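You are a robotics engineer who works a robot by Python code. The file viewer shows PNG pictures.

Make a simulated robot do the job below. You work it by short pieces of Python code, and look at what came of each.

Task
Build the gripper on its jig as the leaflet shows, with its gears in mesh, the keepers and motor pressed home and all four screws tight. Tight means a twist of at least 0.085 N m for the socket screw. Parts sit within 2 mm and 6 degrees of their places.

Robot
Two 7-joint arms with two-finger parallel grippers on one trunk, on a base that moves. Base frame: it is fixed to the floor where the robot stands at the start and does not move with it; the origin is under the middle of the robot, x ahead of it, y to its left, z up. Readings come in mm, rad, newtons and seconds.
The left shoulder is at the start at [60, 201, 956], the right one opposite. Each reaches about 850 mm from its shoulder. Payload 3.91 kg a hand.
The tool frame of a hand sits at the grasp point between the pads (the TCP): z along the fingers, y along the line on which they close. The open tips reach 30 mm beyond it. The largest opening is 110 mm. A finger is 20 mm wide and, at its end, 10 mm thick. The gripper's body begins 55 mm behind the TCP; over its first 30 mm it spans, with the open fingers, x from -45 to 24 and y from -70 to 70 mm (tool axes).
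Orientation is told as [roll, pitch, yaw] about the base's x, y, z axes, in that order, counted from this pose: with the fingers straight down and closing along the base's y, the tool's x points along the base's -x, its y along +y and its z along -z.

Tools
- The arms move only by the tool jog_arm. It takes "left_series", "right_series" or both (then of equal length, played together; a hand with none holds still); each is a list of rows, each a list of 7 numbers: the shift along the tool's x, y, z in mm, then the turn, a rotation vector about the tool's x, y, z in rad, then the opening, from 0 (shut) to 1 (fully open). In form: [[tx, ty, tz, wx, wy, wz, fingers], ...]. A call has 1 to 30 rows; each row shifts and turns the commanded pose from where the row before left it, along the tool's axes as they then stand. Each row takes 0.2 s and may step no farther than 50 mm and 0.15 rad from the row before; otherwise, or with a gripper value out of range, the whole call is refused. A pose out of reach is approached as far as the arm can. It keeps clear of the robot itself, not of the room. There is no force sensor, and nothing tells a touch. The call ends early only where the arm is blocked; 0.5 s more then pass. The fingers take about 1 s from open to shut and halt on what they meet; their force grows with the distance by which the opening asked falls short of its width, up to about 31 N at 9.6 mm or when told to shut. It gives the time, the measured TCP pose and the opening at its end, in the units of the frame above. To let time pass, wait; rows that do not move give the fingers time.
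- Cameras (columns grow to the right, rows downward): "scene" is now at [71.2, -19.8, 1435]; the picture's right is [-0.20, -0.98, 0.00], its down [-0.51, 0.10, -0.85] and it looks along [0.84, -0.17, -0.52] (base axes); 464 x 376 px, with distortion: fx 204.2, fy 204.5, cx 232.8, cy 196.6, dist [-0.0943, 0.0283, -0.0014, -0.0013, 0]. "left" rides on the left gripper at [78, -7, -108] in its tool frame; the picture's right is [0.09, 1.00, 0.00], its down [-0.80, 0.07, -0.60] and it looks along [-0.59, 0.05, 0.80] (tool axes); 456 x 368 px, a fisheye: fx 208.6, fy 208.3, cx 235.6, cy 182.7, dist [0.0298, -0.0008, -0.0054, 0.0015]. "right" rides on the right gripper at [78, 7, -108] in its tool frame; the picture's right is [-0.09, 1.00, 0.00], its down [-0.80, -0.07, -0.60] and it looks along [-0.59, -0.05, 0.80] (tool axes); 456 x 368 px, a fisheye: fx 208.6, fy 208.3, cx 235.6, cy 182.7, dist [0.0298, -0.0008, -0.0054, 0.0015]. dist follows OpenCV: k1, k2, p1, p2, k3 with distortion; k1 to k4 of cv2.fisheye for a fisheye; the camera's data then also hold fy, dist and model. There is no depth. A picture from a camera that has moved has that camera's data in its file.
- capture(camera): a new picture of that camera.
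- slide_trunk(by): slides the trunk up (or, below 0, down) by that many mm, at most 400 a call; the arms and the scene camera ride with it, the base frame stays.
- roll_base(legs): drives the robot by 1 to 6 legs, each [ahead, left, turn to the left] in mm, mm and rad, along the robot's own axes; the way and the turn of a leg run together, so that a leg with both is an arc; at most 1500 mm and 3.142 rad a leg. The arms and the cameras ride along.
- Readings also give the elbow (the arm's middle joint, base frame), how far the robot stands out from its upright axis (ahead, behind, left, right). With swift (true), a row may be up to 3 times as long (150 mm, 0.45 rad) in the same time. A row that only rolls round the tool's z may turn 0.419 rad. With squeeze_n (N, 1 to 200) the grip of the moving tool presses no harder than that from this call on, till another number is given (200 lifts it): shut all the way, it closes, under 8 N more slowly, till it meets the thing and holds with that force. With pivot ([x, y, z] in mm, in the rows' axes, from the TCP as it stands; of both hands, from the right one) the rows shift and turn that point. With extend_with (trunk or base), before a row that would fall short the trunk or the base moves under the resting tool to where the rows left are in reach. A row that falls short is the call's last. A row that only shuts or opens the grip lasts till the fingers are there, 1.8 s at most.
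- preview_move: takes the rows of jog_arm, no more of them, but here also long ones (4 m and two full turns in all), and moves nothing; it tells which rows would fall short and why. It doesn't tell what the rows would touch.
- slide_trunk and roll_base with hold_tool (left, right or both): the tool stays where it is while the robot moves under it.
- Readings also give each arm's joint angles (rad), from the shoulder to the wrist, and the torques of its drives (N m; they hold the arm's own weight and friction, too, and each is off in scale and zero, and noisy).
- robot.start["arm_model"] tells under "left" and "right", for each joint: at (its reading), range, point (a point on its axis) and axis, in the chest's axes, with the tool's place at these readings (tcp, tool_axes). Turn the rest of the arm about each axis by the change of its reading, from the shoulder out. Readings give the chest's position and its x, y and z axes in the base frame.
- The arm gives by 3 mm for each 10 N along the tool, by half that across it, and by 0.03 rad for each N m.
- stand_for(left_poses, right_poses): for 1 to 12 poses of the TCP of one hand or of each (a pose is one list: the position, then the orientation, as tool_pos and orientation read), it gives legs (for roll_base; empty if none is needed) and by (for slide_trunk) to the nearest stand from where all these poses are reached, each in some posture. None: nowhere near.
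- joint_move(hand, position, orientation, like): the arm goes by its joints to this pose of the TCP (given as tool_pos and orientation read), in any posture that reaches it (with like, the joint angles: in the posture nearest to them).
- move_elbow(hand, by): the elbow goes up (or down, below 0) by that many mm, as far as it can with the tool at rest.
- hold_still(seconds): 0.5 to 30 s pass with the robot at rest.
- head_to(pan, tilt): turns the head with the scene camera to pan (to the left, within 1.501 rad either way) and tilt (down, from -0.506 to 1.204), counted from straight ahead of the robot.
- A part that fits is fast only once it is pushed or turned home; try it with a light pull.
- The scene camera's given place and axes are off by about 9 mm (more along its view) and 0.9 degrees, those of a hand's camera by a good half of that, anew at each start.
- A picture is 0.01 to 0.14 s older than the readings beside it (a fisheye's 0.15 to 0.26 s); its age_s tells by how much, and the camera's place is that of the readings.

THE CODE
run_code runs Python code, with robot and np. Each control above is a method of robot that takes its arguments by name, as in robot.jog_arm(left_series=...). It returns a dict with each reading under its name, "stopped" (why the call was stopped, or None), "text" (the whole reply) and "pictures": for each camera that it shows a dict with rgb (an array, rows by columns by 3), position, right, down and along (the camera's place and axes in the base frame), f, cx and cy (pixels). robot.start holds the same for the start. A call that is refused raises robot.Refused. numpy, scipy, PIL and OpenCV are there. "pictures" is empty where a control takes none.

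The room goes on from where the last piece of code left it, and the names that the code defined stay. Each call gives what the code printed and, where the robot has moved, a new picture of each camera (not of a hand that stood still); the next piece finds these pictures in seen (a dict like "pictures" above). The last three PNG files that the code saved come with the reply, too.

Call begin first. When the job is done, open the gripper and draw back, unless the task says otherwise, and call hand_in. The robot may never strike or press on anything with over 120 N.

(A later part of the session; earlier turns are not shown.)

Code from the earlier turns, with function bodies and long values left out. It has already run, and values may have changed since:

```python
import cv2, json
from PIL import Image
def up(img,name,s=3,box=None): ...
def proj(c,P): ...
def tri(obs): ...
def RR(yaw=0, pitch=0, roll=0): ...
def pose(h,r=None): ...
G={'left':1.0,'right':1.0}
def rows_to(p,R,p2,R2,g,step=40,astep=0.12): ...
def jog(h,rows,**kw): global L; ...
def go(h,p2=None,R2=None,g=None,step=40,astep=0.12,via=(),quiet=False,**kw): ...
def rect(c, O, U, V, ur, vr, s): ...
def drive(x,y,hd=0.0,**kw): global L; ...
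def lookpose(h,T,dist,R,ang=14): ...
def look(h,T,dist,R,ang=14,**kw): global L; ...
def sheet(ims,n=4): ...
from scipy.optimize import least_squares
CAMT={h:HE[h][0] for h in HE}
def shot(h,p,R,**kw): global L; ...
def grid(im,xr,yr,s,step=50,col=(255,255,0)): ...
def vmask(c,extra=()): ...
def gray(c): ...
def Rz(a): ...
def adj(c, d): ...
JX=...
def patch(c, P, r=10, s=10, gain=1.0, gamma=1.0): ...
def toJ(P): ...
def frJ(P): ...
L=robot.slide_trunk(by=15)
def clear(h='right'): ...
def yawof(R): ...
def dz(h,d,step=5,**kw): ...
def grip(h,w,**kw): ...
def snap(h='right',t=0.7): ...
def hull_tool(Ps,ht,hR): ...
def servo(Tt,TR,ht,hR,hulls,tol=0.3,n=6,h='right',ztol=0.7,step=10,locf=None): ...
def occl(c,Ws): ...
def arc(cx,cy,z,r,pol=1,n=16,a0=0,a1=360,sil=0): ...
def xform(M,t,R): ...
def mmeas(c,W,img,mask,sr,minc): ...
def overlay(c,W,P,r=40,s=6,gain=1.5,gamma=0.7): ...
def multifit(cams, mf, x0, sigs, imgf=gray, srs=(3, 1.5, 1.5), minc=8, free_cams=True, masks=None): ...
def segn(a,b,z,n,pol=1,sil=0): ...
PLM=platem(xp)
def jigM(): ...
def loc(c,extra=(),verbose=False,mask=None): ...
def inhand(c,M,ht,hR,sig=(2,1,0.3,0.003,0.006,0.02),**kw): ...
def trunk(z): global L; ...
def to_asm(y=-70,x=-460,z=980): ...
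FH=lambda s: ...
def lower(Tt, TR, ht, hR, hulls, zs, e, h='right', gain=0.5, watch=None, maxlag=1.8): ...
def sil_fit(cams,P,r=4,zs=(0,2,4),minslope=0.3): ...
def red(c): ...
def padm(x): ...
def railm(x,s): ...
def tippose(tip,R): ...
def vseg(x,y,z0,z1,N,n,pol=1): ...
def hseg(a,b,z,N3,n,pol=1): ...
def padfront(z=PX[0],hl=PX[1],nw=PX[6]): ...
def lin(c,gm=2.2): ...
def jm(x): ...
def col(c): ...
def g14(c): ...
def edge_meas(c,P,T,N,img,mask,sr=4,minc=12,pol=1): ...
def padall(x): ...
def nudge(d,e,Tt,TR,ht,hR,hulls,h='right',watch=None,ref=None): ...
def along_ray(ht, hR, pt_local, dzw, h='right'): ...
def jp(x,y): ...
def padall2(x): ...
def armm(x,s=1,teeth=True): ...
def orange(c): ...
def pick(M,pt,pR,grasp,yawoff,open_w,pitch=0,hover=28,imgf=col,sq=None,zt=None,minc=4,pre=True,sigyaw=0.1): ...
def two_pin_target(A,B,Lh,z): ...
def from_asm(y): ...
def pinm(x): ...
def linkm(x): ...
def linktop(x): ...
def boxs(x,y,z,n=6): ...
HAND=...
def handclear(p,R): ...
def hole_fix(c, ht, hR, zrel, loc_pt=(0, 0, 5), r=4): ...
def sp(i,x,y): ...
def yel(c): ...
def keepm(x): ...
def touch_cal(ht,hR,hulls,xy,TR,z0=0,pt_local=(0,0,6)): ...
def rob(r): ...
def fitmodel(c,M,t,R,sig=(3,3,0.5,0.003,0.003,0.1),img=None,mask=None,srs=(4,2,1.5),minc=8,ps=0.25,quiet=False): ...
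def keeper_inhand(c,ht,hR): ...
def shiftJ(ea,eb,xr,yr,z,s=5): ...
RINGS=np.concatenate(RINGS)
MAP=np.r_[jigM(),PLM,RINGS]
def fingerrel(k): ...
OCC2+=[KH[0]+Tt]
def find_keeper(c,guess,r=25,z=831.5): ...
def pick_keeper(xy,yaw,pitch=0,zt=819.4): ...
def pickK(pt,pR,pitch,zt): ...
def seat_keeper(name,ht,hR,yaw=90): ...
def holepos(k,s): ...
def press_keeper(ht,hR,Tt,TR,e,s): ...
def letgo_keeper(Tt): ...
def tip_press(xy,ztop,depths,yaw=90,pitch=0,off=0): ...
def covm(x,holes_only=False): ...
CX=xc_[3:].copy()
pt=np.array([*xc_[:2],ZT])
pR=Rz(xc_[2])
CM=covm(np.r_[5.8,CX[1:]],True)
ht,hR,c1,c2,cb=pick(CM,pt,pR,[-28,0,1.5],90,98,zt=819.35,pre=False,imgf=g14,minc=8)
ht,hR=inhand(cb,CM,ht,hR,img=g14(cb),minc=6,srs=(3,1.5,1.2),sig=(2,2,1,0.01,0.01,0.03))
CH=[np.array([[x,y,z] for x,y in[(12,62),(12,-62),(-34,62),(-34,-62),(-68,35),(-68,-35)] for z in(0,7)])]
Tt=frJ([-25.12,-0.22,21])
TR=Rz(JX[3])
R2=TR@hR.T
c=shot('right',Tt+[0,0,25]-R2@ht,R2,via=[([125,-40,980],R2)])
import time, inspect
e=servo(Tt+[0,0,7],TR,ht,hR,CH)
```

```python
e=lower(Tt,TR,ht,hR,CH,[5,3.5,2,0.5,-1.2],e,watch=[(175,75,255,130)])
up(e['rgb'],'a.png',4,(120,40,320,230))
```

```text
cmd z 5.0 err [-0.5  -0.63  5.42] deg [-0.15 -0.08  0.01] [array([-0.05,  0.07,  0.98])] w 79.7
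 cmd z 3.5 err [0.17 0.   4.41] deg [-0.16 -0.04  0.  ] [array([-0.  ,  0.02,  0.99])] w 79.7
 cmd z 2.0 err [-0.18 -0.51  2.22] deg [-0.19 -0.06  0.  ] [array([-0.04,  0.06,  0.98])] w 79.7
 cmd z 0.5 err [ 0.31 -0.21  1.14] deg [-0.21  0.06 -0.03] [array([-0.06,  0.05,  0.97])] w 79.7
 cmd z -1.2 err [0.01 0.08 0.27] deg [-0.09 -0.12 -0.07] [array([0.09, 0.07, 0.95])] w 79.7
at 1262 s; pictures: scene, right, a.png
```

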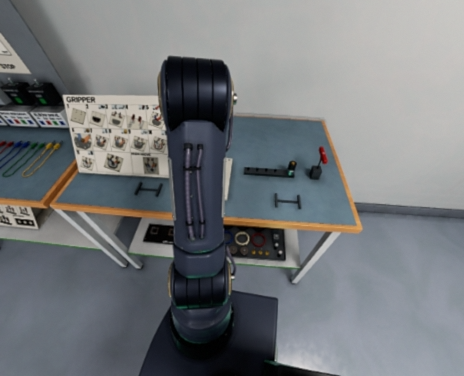

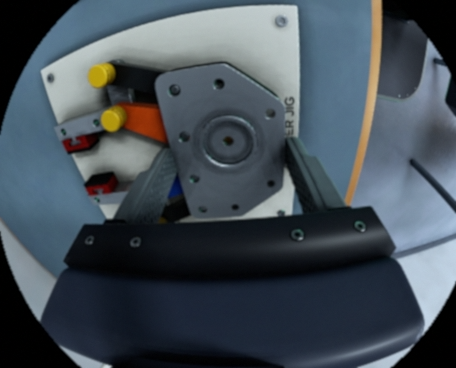

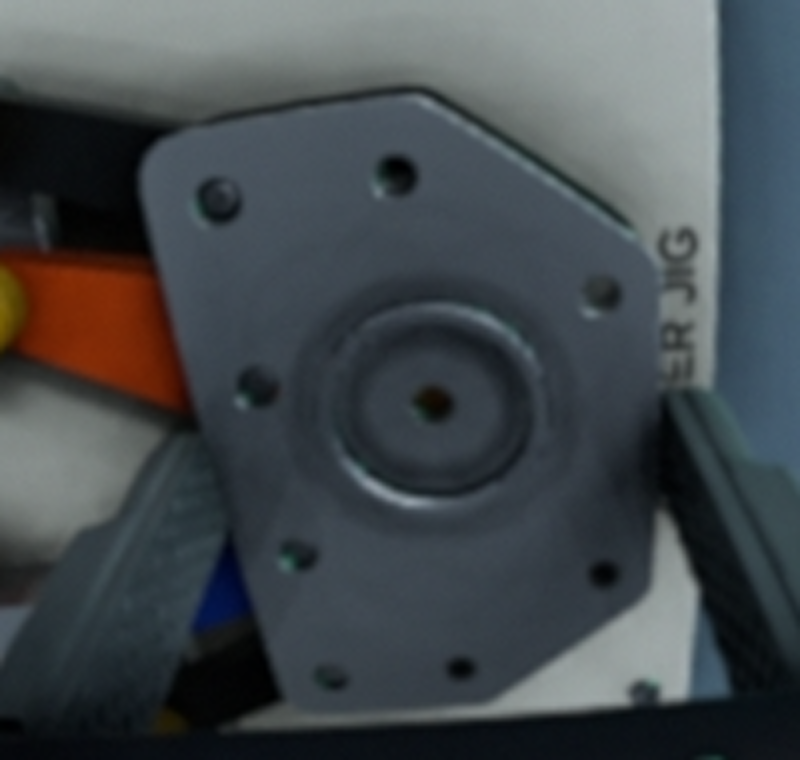

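```python
e=nudge([0,0,-1.2],e,Tt,TR,ht,hR,CH)
e=nudge([0,0,1.8],e,Tt,TR,ht,hR,CH)
grip('right',90)
dz('right',45)
c=snap()
OCC2_old=list(OCC2)
print(type(OCC2),len(OCC2),[np.shape(o) for o in OCC2], [np.shape(o) for o in CH])
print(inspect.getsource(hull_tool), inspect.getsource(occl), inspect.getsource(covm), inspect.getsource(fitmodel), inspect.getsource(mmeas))
print(MAP.shape, PLM.shape, RINGS.shape, CX)
```

```text
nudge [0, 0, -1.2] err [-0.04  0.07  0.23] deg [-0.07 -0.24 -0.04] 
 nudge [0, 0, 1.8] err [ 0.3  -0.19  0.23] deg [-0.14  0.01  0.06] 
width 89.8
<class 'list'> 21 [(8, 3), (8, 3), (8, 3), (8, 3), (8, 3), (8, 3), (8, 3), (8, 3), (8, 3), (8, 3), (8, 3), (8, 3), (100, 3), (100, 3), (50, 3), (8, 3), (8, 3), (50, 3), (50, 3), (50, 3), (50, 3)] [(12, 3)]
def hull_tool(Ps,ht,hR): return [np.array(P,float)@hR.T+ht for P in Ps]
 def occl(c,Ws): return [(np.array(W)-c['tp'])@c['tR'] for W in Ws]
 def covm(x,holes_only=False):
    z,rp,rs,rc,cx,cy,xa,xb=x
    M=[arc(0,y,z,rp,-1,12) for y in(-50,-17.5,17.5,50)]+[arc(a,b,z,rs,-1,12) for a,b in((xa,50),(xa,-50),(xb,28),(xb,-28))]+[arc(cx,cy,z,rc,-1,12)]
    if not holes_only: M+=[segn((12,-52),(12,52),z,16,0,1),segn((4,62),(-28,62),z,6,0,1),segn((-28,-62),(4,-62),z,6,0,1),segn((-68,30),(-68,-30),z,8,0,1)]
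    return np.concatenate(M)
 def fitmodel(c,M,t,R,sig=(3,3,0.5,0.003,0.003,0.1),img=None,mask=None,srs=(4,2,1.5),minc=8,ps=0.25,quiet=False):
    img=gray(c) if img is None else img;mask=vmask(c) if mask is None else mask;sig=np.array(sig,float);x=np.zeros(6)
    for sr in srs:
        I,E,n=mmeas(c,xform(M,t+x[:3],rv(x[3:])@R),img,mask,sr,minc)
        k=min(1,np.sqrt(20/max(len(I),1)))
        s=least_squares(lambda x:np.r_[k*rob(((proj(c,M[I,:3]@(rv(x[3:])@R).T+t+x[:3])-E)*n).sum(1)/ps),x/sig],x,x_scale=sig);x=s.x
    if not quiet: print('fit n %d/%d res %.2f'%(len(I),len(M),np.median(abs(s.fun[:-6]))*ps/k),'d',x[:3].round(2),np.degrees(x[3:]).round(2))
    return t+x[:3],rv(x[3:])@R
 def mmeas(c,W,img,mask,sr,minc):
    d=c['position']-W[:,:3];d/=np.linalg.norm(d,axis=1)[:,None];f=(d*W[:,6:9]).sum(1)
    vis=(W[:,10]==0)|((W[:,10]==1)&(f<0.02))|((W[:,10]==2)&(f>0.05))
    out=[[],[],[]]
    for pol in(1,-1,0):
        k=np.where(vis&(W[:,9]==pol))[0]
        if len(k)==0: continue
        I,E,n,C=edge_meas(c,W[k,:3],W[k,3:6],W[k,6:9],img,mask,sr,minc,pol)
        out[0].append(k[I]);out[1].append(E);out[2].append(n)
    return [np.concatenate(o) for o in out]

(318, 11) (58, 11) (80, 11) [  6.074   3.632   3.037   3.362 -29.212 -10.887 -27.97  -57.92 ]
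at 1269 s; pictures: scene, right
```

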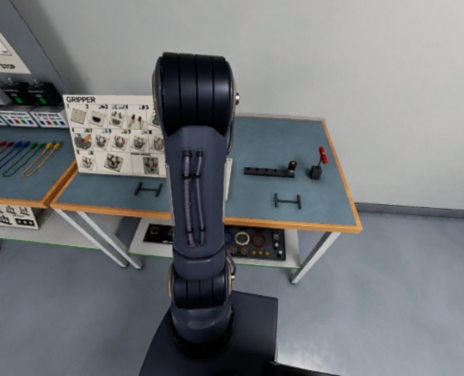

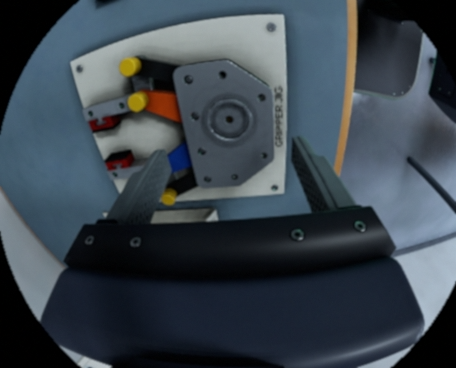

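```python
CT0=frJ([-25.12,-0.22,21.0]);CR0=Rz(JX[3])
OCC2=OCC2_old+[np.array(CH[0])@CR0.T+CT0]
grip('right',110)
views=[c]
for yaw,p in [(90,[140,-10,985]),(45,[135,-20,975]),(0,[120,-30,975]),(-45,[125,-50,975]),(-90,[135,-55,980])]:
    print(handclear(np.array(p,float),RR(yaw,0)))
    go('right',p,RR(yaw,0),quiet=True);views.append(snap())
es=[loc(v,verbose=True) for v in views]
for e in es:
    t,R=fitmodel(e,covm(CX),CT0,CR0,img=g14(e),minc=3,sig=(2,2,.3,.003,.003,.03))
    print(toJ(t).round(2),round(yawof(R)-np.degrees(JX[3]),2))
Image.fromarray(sheet([v['rgb'] for v in views],3)).save('a.png')
```

```text
width 109.9
85.6
126.5
110.3
127.7
118.0
loc n 124 res 0.056 d [ 0.05  1.25  0.    0.53  0.64 -0.34] sd [0.18 0.15 0.11]
loc n 134 res 0.064 d [-0.18 -0.12  0.72  0.44  0.9  -0.46] sd [0.28 0.22 0.12]
loc n 146 res 0.061 d [ 0.48 -0.2   0.29  0.22  2.05 -0.02] sd [0.19 0.21 0.12]
loc n 139 res 0.075 d [-0.35  0.2  -0.63  0.23  1.16 -0.47] sd [0.16 0.21 0.13]
loc n 146 res 0.05 d [0.1  0.21 0.16 0.06 0.09 0.03] sd [0.14 0.18 0.11]
loc n 119 res 0.06 d [-0.1   0.4   0.79 -0.19  1.71  0.07] sd [0.31 0.2  0.12]
fit n 129/144 res 0.19 d [ 0.27 -0.    0.1 ] [ 0.04 -0.06 -0.1 ]
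[-24.85  -0.22  21.1 ] -0.1
fit n 126/144 res 0.21 d [0.28 0.26 0.1 ] [ 0.03 -0.    0.1 ]
[-24.84   0.04  21.1 ] 0.1
fit n 126/144 res 0.22 d [0.42 0.47 0.14] [ 0.01 -0.02  0.12]
[-24.7    0.25  21.14] 0.12
fit n 133/144 res 0.15 d [0.54 0.56 0.02] [-0.01 -0.02  0.15]
[-24.58   0.34  21.02] 0.15
fit n 134/144 res 0.14 d [ 0.24  0.46 -0.04] [ 0.01 -0.03  0.1 ]
[-24.88   0.24  20.96] 0.1
fit n 140/144 res 0.21 d [ 0.49  0.41 -0.02] [ 0.03 -0.    0.05]
[-24.63   0.19  20.98] 0.05
at 1282 s; pictures: scene, right, a.png
```

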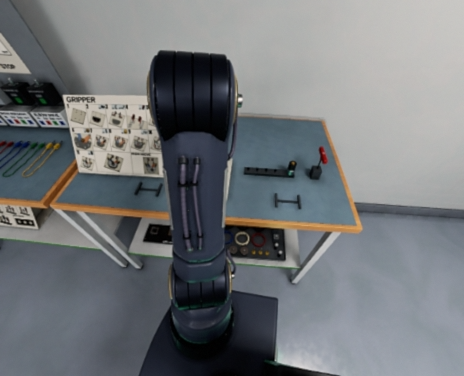

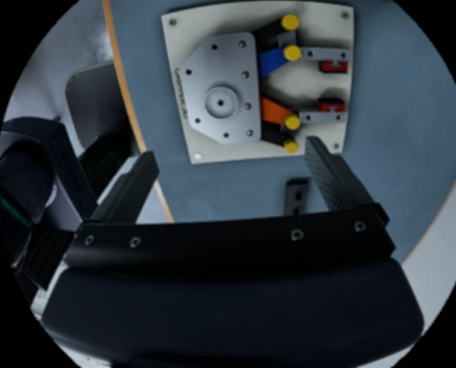

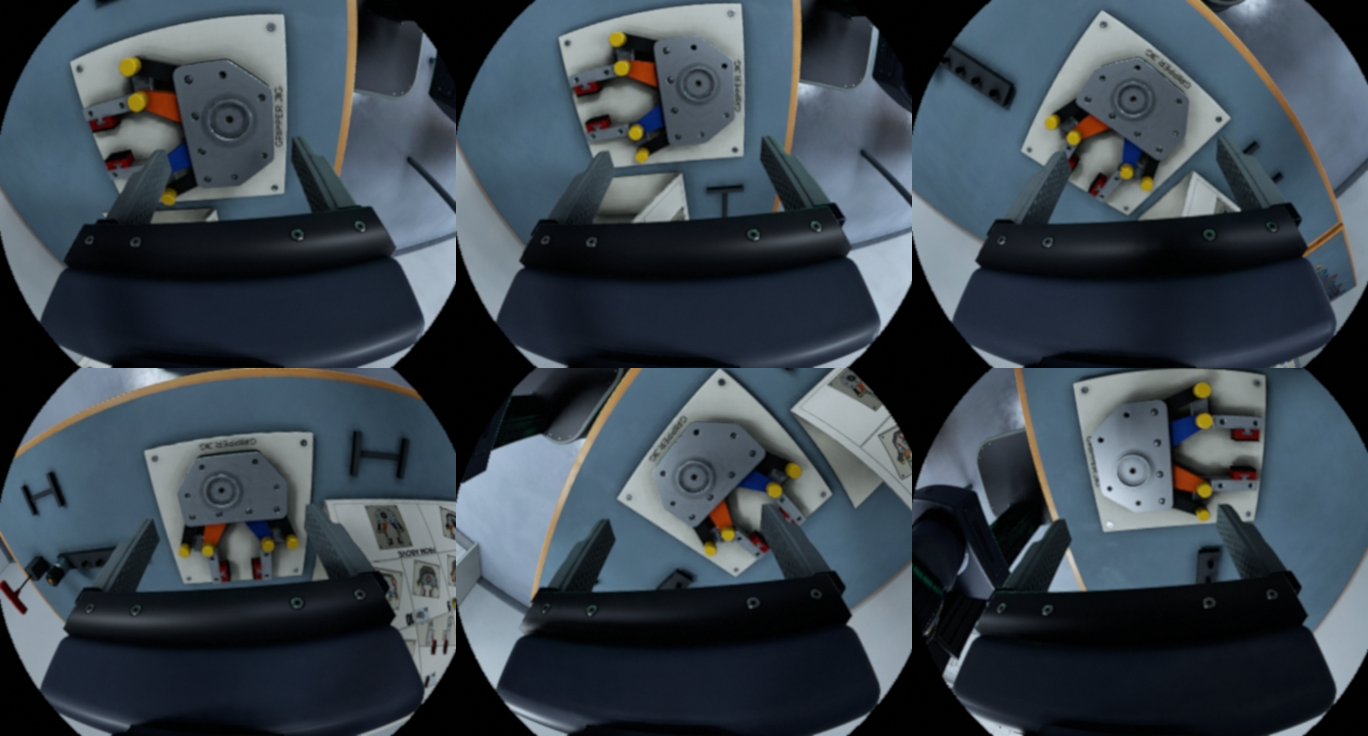

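```python
JM=jigM()
def cmf(x):
    return np.r_[JM,xform(covm(CX),frJ([x[0],x[1],21.0]),Rz(JX[3]+x[2]))]
CT=frJ([-24.75,0.2,21.0]);CR=Rz(JX[3]+np.radians(0.08))
COVW=xform(covm(CX),CT,CR)
OCC3=[]   # things that stand on the cover
def loc(c,extra=(),verbose=False,mask=None):
    m1=vmask(c,list(extra)+occl(c,OCC2+OCC3));m2=vmask(c,list(extra)+occl(c,OCC3))
    d=np.zeros(6);img=gray(c);img2=g14(c)
    for it in range(2):
        cc=adj(c,d)
        I,E,n=mmeas(cc,JM,img,m1,4 if it==0 else 1.5,20)
        I2,E2,n2=mmeas(cc,COVW,img2,m2,2.5 if it==0 else 1.2,4)
        def f(x):
            ca=adj(c,x)
            a=((proj(ca,JM[I,:3])-E)*n).sum(1)/0.25 if len(I) else []
            b=((proj(ca,COVW[I2,:3])-E2)*n2).sum(1)/0.7 if len(I2) else []
            return np.r_[a,b,x/0.5]
        s=least_squares(f,d,loss='soft_l1');d=s.x
    e=adj(c,d);e['sd']=np.sqrt(np.diag(np.linalg.inv(s.jac.T@s.jac)));e['n']=(len(I),len(I2))
    if verbose: print('loc n',e['n'],'res',round(np.median(abs(s.fun[:len(I)]))*.25,3),round(np.median(abs(s.fun[len(I):-6]))*.7,3),'d',d.round(2),'sd',e['sd'][:3].round(2))
    return e
es=[loc(v,verbose=True) for v in views]
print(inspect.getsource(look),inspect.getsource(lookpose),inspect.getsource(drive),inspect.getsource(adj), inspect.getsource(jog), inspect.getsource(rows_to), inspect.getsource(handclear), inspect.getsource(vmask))
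print({k:v for k,v in L.items() if k not in('text','pictures')})
```

```text
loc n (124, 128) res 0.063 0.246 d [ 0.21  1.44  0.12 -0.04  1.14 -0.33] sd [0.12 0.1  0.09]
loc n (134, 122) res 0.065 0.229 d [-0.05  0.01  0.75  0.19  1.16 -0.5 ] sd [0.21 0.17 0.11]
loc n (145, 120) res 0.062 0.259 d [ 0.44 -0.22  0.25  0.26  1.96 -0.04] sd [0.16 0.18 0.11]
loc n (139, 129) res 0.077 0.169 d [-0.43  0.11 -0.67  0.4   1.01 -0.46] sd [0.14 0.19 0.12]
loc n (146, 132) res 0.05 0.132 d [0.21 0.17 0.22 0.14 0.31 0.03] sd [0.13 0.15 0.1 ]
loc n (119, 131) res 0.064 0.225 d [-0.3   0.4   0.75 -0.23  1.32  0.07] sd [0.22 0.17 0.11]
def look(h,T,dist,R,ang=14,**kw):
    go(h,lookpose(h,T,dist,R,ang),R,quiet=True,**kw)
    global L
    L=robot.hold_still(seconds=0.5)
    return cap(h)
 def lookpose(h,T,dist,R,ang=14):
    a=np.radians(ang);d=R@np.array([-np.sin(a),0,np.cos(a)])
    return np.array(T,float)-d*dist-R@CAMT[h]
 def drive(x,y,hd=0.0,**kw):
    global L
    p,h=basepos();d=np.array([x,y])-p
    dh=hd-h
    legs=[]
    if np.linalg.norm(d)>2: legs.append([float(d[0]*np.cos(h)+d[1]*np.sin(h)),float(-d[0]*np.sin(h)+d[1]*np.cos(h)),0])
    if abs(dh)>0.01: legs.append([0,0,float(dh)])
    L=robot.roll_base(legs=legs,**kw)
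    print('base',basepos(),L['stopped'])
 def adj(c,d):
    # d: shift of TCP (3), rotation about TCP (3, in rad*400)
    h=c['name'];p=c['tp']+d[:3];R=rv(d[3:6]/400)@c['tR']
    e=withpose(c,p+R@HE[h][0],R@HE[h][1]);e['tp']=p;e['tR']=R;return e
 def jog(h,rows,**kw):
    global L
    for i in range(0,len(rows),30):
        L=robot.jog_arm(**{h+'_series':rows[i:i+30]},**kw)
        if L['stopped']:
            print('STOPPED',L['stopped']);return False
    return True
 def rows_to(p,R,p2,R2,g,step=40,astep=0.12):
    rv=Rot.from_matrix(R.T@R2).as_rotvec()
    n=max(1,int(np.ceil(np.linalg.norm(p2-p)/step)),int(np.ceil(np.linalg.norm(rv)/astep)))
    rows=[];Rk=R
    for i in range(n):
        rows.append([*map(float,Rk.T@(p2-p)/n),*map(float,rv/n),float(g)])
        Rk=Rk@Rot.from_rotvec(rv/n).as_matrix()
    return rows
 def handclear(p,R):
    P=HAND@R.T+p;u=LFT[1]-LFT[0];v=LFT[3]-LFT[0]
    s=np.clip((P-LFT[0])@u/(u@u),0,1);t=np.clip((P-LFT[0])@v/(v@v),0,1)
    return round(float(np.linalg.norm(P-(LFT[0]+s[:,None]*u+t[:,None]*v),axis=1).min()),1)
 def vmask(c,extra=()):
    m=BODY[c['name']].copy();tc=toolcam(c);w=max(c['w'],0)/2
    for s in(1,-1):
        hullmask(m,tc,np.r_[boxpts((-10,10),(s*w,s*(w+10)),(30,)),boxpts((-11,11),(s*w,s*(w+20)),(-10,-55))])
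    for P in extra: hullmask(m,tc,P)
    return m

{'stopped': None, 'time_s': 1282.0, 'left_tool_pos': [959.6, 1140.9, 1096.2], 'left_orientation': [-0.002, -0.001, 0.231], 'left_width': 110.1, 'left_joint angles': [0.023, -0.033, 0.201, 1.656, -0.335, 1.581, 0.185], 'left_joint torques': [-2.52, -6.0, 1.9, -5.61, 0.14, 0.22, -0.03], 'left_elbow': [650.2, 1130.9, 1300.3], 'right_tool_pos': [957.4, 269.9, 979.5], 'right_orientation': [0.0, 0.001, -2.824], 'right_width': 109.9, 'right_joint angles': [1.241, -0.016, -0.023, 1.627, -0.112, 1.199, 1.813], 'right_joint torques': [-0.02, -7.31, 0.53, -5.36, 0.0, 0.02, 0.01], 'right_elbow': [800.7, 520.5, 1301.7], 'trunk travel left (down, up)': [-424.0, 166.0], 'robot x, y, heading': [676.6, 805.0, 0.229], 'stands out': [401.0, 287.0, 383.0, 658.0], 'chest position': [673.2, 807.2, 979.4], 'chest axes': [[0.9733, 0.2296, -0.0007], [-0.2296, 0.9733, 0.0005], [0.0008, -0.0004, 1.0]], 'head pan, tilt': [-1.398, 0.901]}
at 1282 s; pictures: none, as the robot has not moved
```

```python
T=np.array([226,-245,842.])
rv_=[]
for yaw,dist in [(-90,190),(-45,175),(0,175),(45,175)]:
    R=RR(yaw,0);p=lookpose('right',T,dist,R,14);print(p.round(0))
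    rv_.append(look('right',T,dist,R))
Image.fromarray(sheet([cv2.resize(v['rgb'][20:220,100:360],None,fx=3,fy=3,interpolation=cv2.INTER_CUBIC) for v in rv_],2)).save('a.png')
```

```text
[ 213. -271.  924.]
[ 238. -275.  910.]
[ 255. -258.  910.]
[ 256. -233.  910.]
at 1291 s; pictures: scene, right, a.png
```

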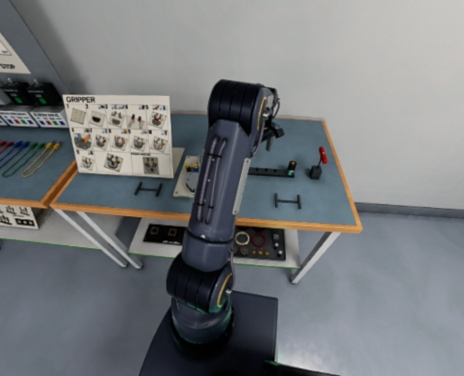

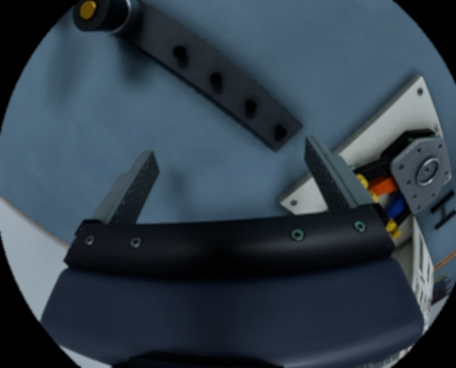

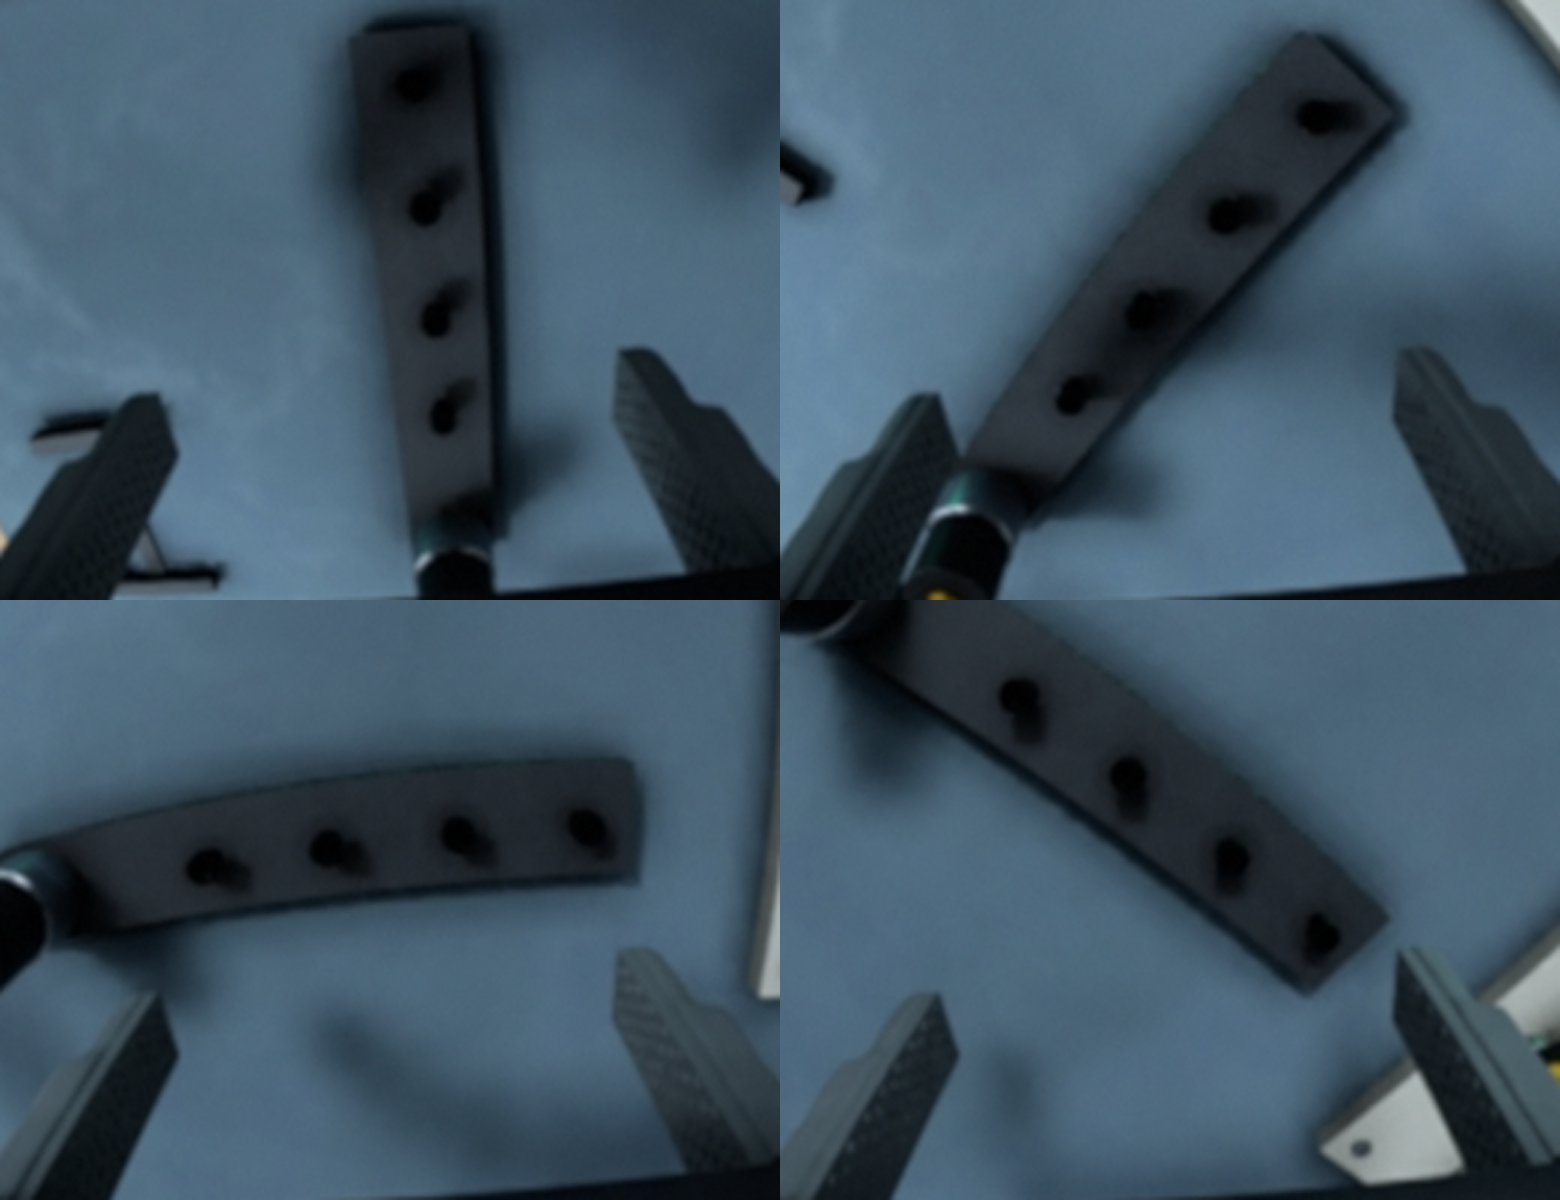

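```python
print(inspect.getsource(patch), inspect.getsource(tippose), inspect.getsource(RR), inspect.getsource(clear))
go('right',[200,-240,960],RR(0,0),quiet=True)
sv=[]
for y in (-200,-265):
    R=RR(0,-35);T=np.array([226,y,836.])
    p=lookpose('right',T,150,R,16);print(p.round(0),(p+R@[0,0,30]).round(0),(p+R@CAMT['right']).round(0),(HAND@R.T+p)[:,2].min())
```

```text
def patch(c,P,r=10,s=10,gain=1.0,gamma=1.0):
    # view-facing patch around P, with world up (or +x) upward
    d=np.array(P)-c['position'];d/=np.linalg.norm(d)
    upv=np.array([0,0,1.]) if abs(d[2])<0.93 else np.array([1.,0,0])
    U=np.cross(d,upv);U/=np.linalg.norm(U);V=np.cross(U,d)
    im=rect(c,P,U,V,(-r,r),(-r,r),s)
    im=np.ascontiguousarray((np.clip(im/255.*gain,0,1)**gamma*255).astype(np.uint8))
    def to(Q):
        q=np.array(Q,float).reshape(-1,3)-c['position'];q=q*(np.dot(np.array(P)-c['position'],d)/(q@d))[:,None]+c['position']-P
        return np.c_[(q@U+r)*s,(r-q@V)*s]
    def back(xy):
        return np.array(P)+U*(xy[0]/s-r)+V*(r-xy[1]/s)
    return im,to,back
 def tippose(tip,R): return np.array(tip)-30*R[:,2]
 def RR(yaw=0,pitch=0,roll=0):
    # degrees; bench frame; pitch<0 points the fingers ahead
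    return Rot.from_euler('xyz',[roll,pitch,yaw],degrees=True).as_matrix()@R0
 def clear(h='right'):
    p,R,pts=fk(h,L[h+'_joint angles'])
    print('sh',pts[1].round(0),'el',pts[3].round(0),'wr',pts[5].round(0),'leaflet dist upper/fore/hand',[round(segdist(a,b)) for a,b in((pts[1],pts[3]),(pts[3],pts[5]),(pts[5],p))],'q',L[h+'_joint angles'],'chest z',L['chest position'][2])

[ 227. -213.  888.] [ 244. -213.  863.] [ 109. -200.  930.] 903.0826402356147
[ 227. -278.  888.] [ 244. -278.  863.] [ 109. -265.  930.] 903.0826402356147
at 1293 s; pictures: scene, right
```

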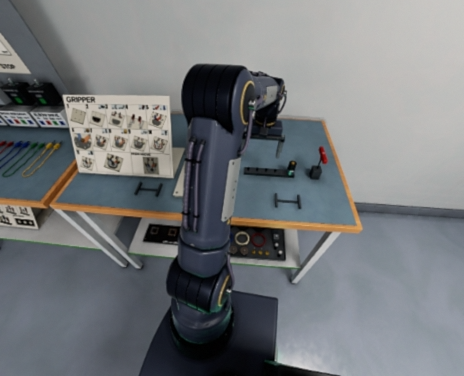

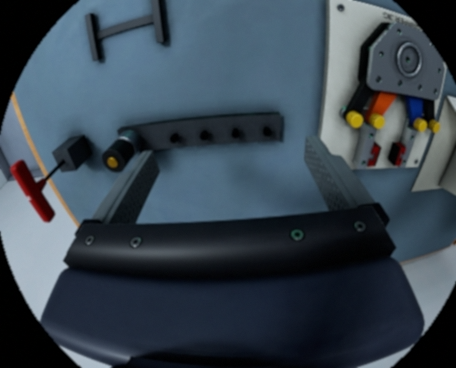

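```python
sv=[]
for y in (-205,-245):
    R=RR(0,-50);T=np.array([226,y,836.])
    p=lookpose('right',T,170,R,18);print(p.round(0),(p+R@[0,0,30]).round(0),(p+R@CAMT['right']).round(0),(HAND@R.T+p)[:,2].min())
    print(robot.preview_move(right_series=rows_to(*pose('right'),p,R,1.0,200,0.6))['text'][:300])
```

```text
[ 193. -218.  889.] [ 216. -218.  870.] [  68. -205.  900.] 867.734213341088
every row is in reach
[ 193. -258.  889.] [ 216. -258.  870.] [  68. -245.  900.] 867.734213341088
every row is in reach
at 1293 s; pictures: scene
```

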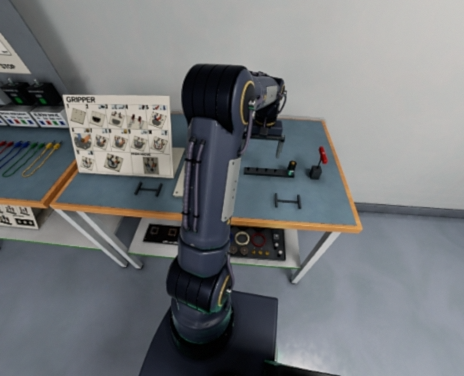

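```python
R=RR(0,-50)
go('right',[185,-225,950],R,quiet=True)
for y in (-207,-245):
    sv.append(look('right',[226,y,836.],170,R,ang=18));clear()
ims=[]
for v in sv:
    im=(np.clip(v['rgb'][50:170,120:340]/255.*2.0,0,1)**0.7*255).astype(np.uint8)
    ims.append(cv2.resize(im,None,fx=6,fy=6,interpolation=cv2.INTER_CUBIC))
Image.fromarray(np.vstack(ims)).save('a.png')
```

```text
sh [-257. -116.  980.] el [-109. -134. 1283.] wr [  36. -222. 1021.] leaflet dist upper/fore/hand [490, 377, 317] q [1.705, 0.108, -0.164, 2.133, 2.26, 0.459, -2.457] chest z 979.8
sh [-258. -115.  981.] el [ -99. -145. 1278.] wr [  35. -261. 1021.] leaflet dist upper/fore/hand [490, 411, 354] q [1.874, 0.154, -0.122, 2.08, 2.058, 0.546, -2.318] chest z 980.7
at 1297 s; pictures: scene, right, a.png
```

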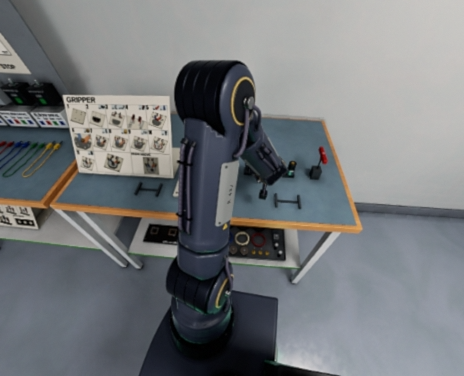

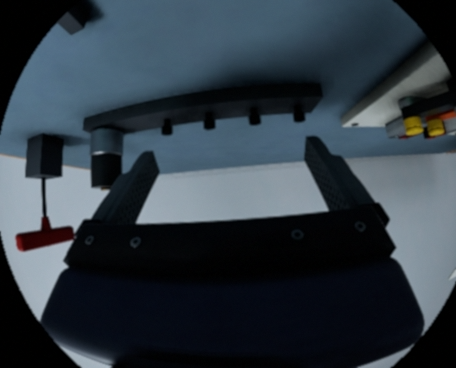

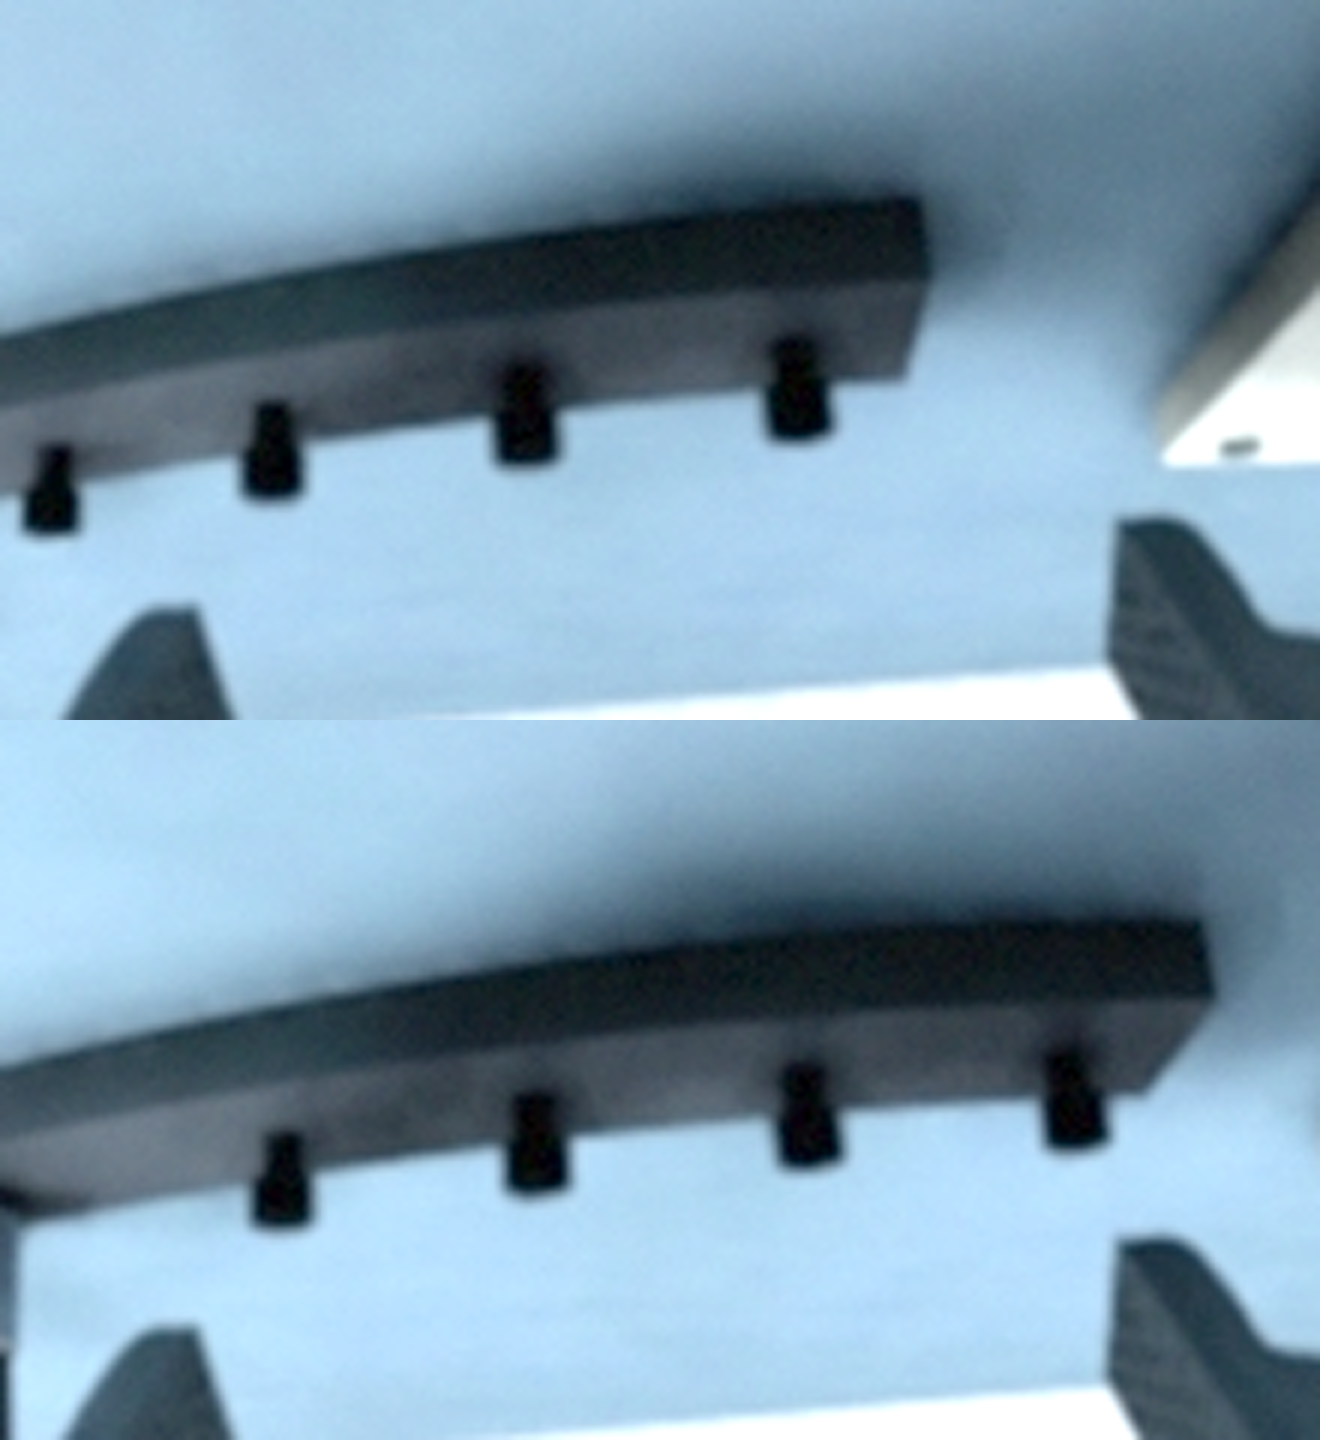

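```python
go('right',[185,-245,960],RR(0,-50),quiet=True)
go('right',[200,-240,960],RR(0,0),quiet=True);clear()
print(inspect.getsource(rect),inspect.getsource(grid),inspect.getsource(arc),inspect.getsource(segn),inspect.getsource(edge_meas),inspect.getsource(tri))
ims=[]
for v in sv:
    im=rect(v,np.array([226,-240,835.]),np.array([0,-1.,0]),np.array([0,0,1.]),(-90,90),(-25,20),8)
    im=np.ascontiguousarray((np.clip(im/255.*2.5,0,1)**0.7*255).astype(np.uint8))
    for z in range(815,856,5):
        yy=int((20-(z-835))*8);cv2.line(im,(0,yy),(20,yy),(255,0,0),1);cv2.putText(im,str(z),(22,yy+4),0,0.4,(255,255,0))
    for y in range(-320,-150,10):
        xx=int((-(y+240)+90)*8);cv2.line(im,(xx,0),(xx,15),(255,0,0),1);cv2.putText(im,str(y),(xx-18,28),0,0.4,(255,0,0))
    ims.append(im)
Image.fromarray(np.vstack(ims)).save('a.png')
```

```text
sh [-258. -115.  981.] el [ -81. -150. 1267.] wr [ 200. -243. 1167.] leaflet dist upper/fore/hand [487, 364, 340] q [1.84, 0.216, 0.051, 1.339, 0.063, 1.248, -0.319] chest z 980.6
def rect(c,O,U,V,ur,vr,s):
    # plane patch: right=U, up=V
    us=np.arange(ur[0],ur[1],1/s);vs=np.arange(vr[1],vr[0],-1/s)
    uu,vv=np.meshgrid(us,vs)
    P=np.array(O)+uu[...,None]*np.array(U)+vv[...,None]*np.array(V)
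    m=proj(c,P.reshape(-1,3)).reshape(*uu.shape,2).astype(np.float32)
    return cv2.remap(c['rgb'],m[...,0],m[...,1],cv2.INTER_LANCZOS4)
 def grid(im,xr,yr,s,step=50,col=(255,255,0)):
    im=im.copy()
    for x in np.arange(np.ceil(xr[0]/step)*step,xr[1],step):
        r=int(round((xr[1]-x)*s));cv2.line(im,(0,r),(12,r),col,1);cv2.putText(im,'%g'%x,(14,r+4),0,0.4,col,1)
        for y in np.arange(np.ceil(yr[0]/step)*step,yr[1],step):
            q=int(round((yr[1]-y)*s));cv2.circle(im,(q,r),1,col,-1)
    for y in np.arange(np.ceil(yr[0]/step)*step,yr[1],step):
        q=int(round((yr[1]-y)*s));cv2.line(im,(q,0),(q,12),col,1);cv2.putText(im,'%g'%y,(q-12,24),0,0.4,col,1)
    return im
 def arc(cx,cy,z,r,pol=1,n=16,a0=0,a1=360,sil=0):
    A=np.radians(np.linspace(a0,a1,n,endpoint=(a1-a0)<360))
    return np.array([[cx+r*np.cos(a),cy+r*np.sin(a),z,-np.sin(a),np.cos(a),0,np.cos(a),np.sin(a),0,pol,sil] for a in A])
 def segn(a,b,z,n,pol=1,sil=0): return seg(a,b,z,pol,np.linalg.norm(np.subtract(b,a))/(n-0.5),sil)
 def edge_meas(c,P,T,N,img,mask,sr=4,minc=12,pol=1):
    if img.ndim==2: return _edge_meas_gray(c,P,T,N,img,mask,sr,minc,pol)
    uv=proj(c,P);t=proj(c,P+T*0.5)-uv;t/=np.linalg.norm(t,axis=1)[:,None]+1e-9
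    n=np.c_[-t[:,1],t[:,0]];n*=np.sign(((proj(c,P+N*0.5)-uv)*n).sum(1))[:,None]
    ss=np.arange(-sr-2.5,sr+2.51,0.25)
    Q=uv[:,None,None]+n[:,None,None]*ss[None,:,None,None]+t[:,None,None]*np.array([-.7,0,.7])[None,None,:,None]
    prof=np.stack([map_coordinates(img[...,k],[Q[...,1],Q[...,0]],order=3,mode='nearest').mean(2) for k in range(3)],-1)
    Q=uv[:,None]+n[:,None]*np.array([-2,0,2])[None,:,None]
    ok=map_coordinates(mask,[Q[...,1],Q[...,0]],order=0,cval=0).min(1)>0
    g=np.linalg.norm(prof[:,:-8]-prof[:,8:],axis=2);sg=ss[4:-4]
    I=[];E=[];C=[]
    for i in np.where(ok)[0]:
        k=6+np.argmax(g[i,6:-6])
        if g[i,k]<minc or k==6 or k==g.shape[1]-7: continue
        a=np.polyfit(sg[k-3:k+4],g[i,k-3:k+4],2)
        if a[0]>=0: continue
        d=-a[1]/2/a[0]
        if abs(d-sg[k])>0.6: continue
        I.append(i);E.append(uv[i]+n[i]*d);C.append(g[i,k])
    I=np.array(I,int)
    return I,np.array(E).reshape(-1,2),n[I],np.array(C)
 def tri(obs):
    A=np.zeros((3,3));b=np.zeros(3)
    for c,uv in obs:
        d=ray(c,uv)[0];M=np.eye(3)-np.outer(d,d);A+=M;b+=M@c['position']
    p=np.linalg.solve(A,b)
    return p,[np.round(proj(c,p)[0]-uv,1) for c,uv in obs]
at 1300 s; pictures: scene, right, a.png
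```

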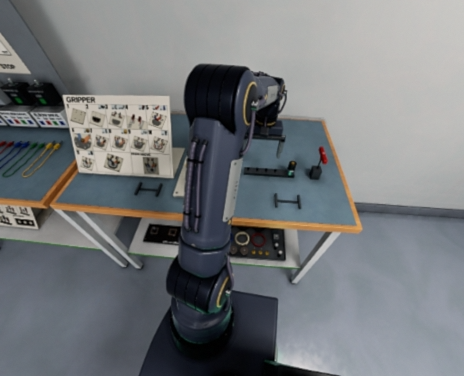

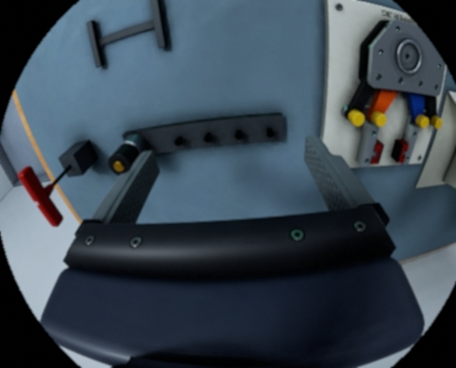

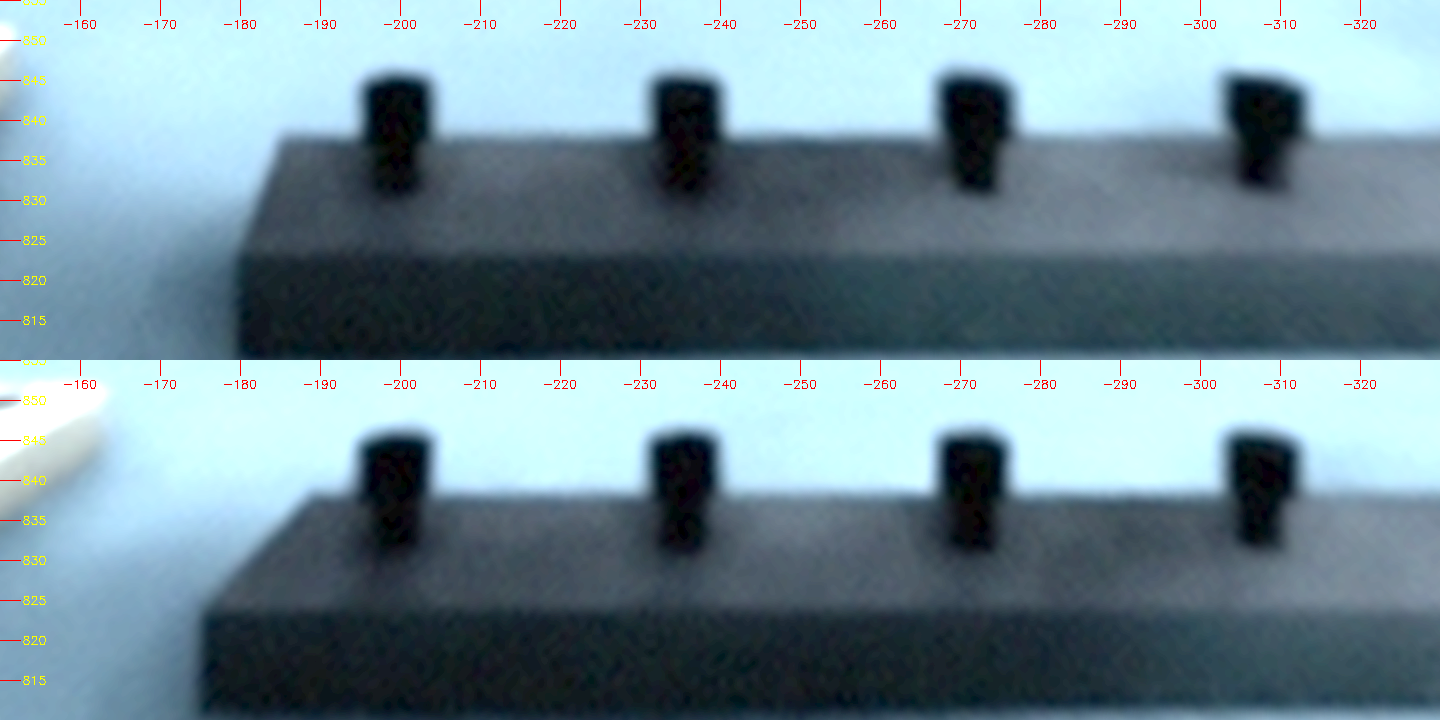

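```python
def dk(c): return (np.clip(c['rgb'].astype(float).mean(2)/255.*2.0,0,1)**0.7*255)
def cylsil(c,P,ax,r,z0,z1,n=4,pol=-1):
    # silhouette lines of a cylinder seen from camera c (world pts)
    out=[]
    for z in np.linspace(z0,z1,n):
        Q=P+ax*z;d=c['position']-Q;d-=ax*(d@ax);D=np.linalg.norm(d);d/=D;s=np.cross(ax,d)
        for sg in(1,-1):
            nn=s*sg*np.sqrt(1-(r/D)**2)+d*r/D
            out.append([*(Q+nn*r),*ax,*nn,pol,0])
    return np.array(out)
def rackm(x,screws=(0,1,2,3)):
    cx,cy,yaw,zt,hw,yl,hz,hr,hb=x
    M=[segn((-hw,yl),(-hw,-135),zt,20,0,0),segn((hw,-135),(hw,yl),zt,20,0,0),segn((hw,yl),(-hw,yl),zt,6,0,0)]
    for k in screws:
        M+=[arc(0,-36*k,hz,hr,-1,16,sil=1)]
    return xform(np.concatenate(M),np.array([cx,cy,0]),Rz(yaw))
allv=rv_+sv
RX,cs=multifit(allv,rackm,[226,-199.6,0,831.3,18,18,844.3,4.4,839],[2,2,.02,1,3,3,1,.5,1],imgf=dk,minc=5,srs=(3,2,1.5))
print(RX.round(3))
ims=[]
for v in cs:
    for k in(0,3):
        ims.append(overlay(v,rackm(RX),np.array([226,-199.6-36*k,840]),r=22,s=7,gain=2.5))
Image.fromarray(sheet(ims,4)).save('a.png')
```

```text
multi n [84, 76, 71, 79, 75, 75] res 0.187139963109977
[ 226.149 -199.596   -0.001  831.582   17.461   17.077  844.028    4.555  839.   ]
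at 1300 s; pictures: a.png
```

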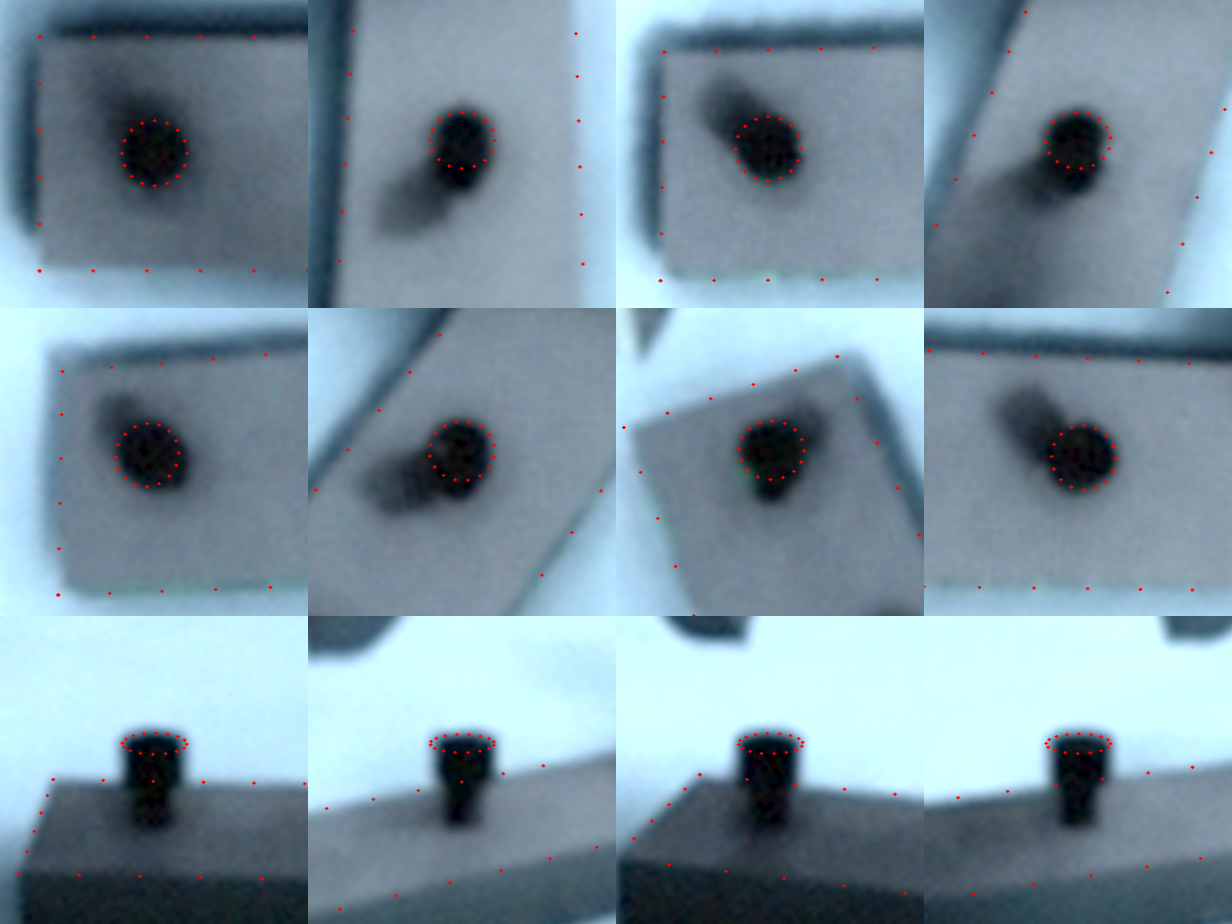

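```python
RKP=lambda k: np.array([RX[0],RX[1],0])+Rz(RX[2])@np.array([0,-36*k,844.0])
LEFT=[0,1,2,3]
def locR(c,extra=(),verbose=True,screws=None):
    W=rackm(RX,LEFT if screws is None else screws);m=vmask(c,list(extra));img=dk(c);d=np.zeros(6)
    for sr in(3,1.5,1.2):
        I,E,n=mmeas(adj(c,d),W,img,m,sr,5)
        wt=np.where(I<46,0.5,0.3)
        s=least_squares(lambda x:np.r_[((proj(adj(c,x),W[I,:3])-E)*n).sum(1)/wt,x/0.5],d,loss='soft_l1');d=s.x
    e=adj(c,d);e['sd']=np.sqrt(np.diag(np.linalg.inv(s.jac.T@s.jac)))
    if verbose: print('locR n',len(I),'d',d.round(2),'sd',e['sd'][:3].round(2))
    return e
gR=RR(0,0);gp=RKP(0)+[0,0,30-4.6]
go('right',gp+[0,0,50],gR,g=28/110,quiet=True)
go('right',gp+[0,0,14],gR,quiet=True)
c1=snap();e1=locR(c1)
tq=[]
for i in range(8):
    L=robot.hold_still(seconds=0.5);tq.append(L['right_joint torques'])
tq=np.array(tq);print(tq.mean(0).round(3),tq.std(0).round(3))
print(e1['tR'].T@(RKP(0)-e1['tp']))
Image.fromarray(overlay(e1,rackm(RX),RKP(0),r=45,s=8,gain=2.5)).save('a.png')
```

```text
locR n 64 d [ 0.15 -0.4   0.28 -0.08 -0.11  0.06] sd [0.14 0.12 0.24]
[  0.654 -10.665  -0.296  -5.004   0.001   0.038   0.   ] [0.111 0.158 0.101 0.124 0.013 0.017 0.014]
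[ 2.632  0.809 40.276]
at 1307 s; pictures: scene, right, a.png
```

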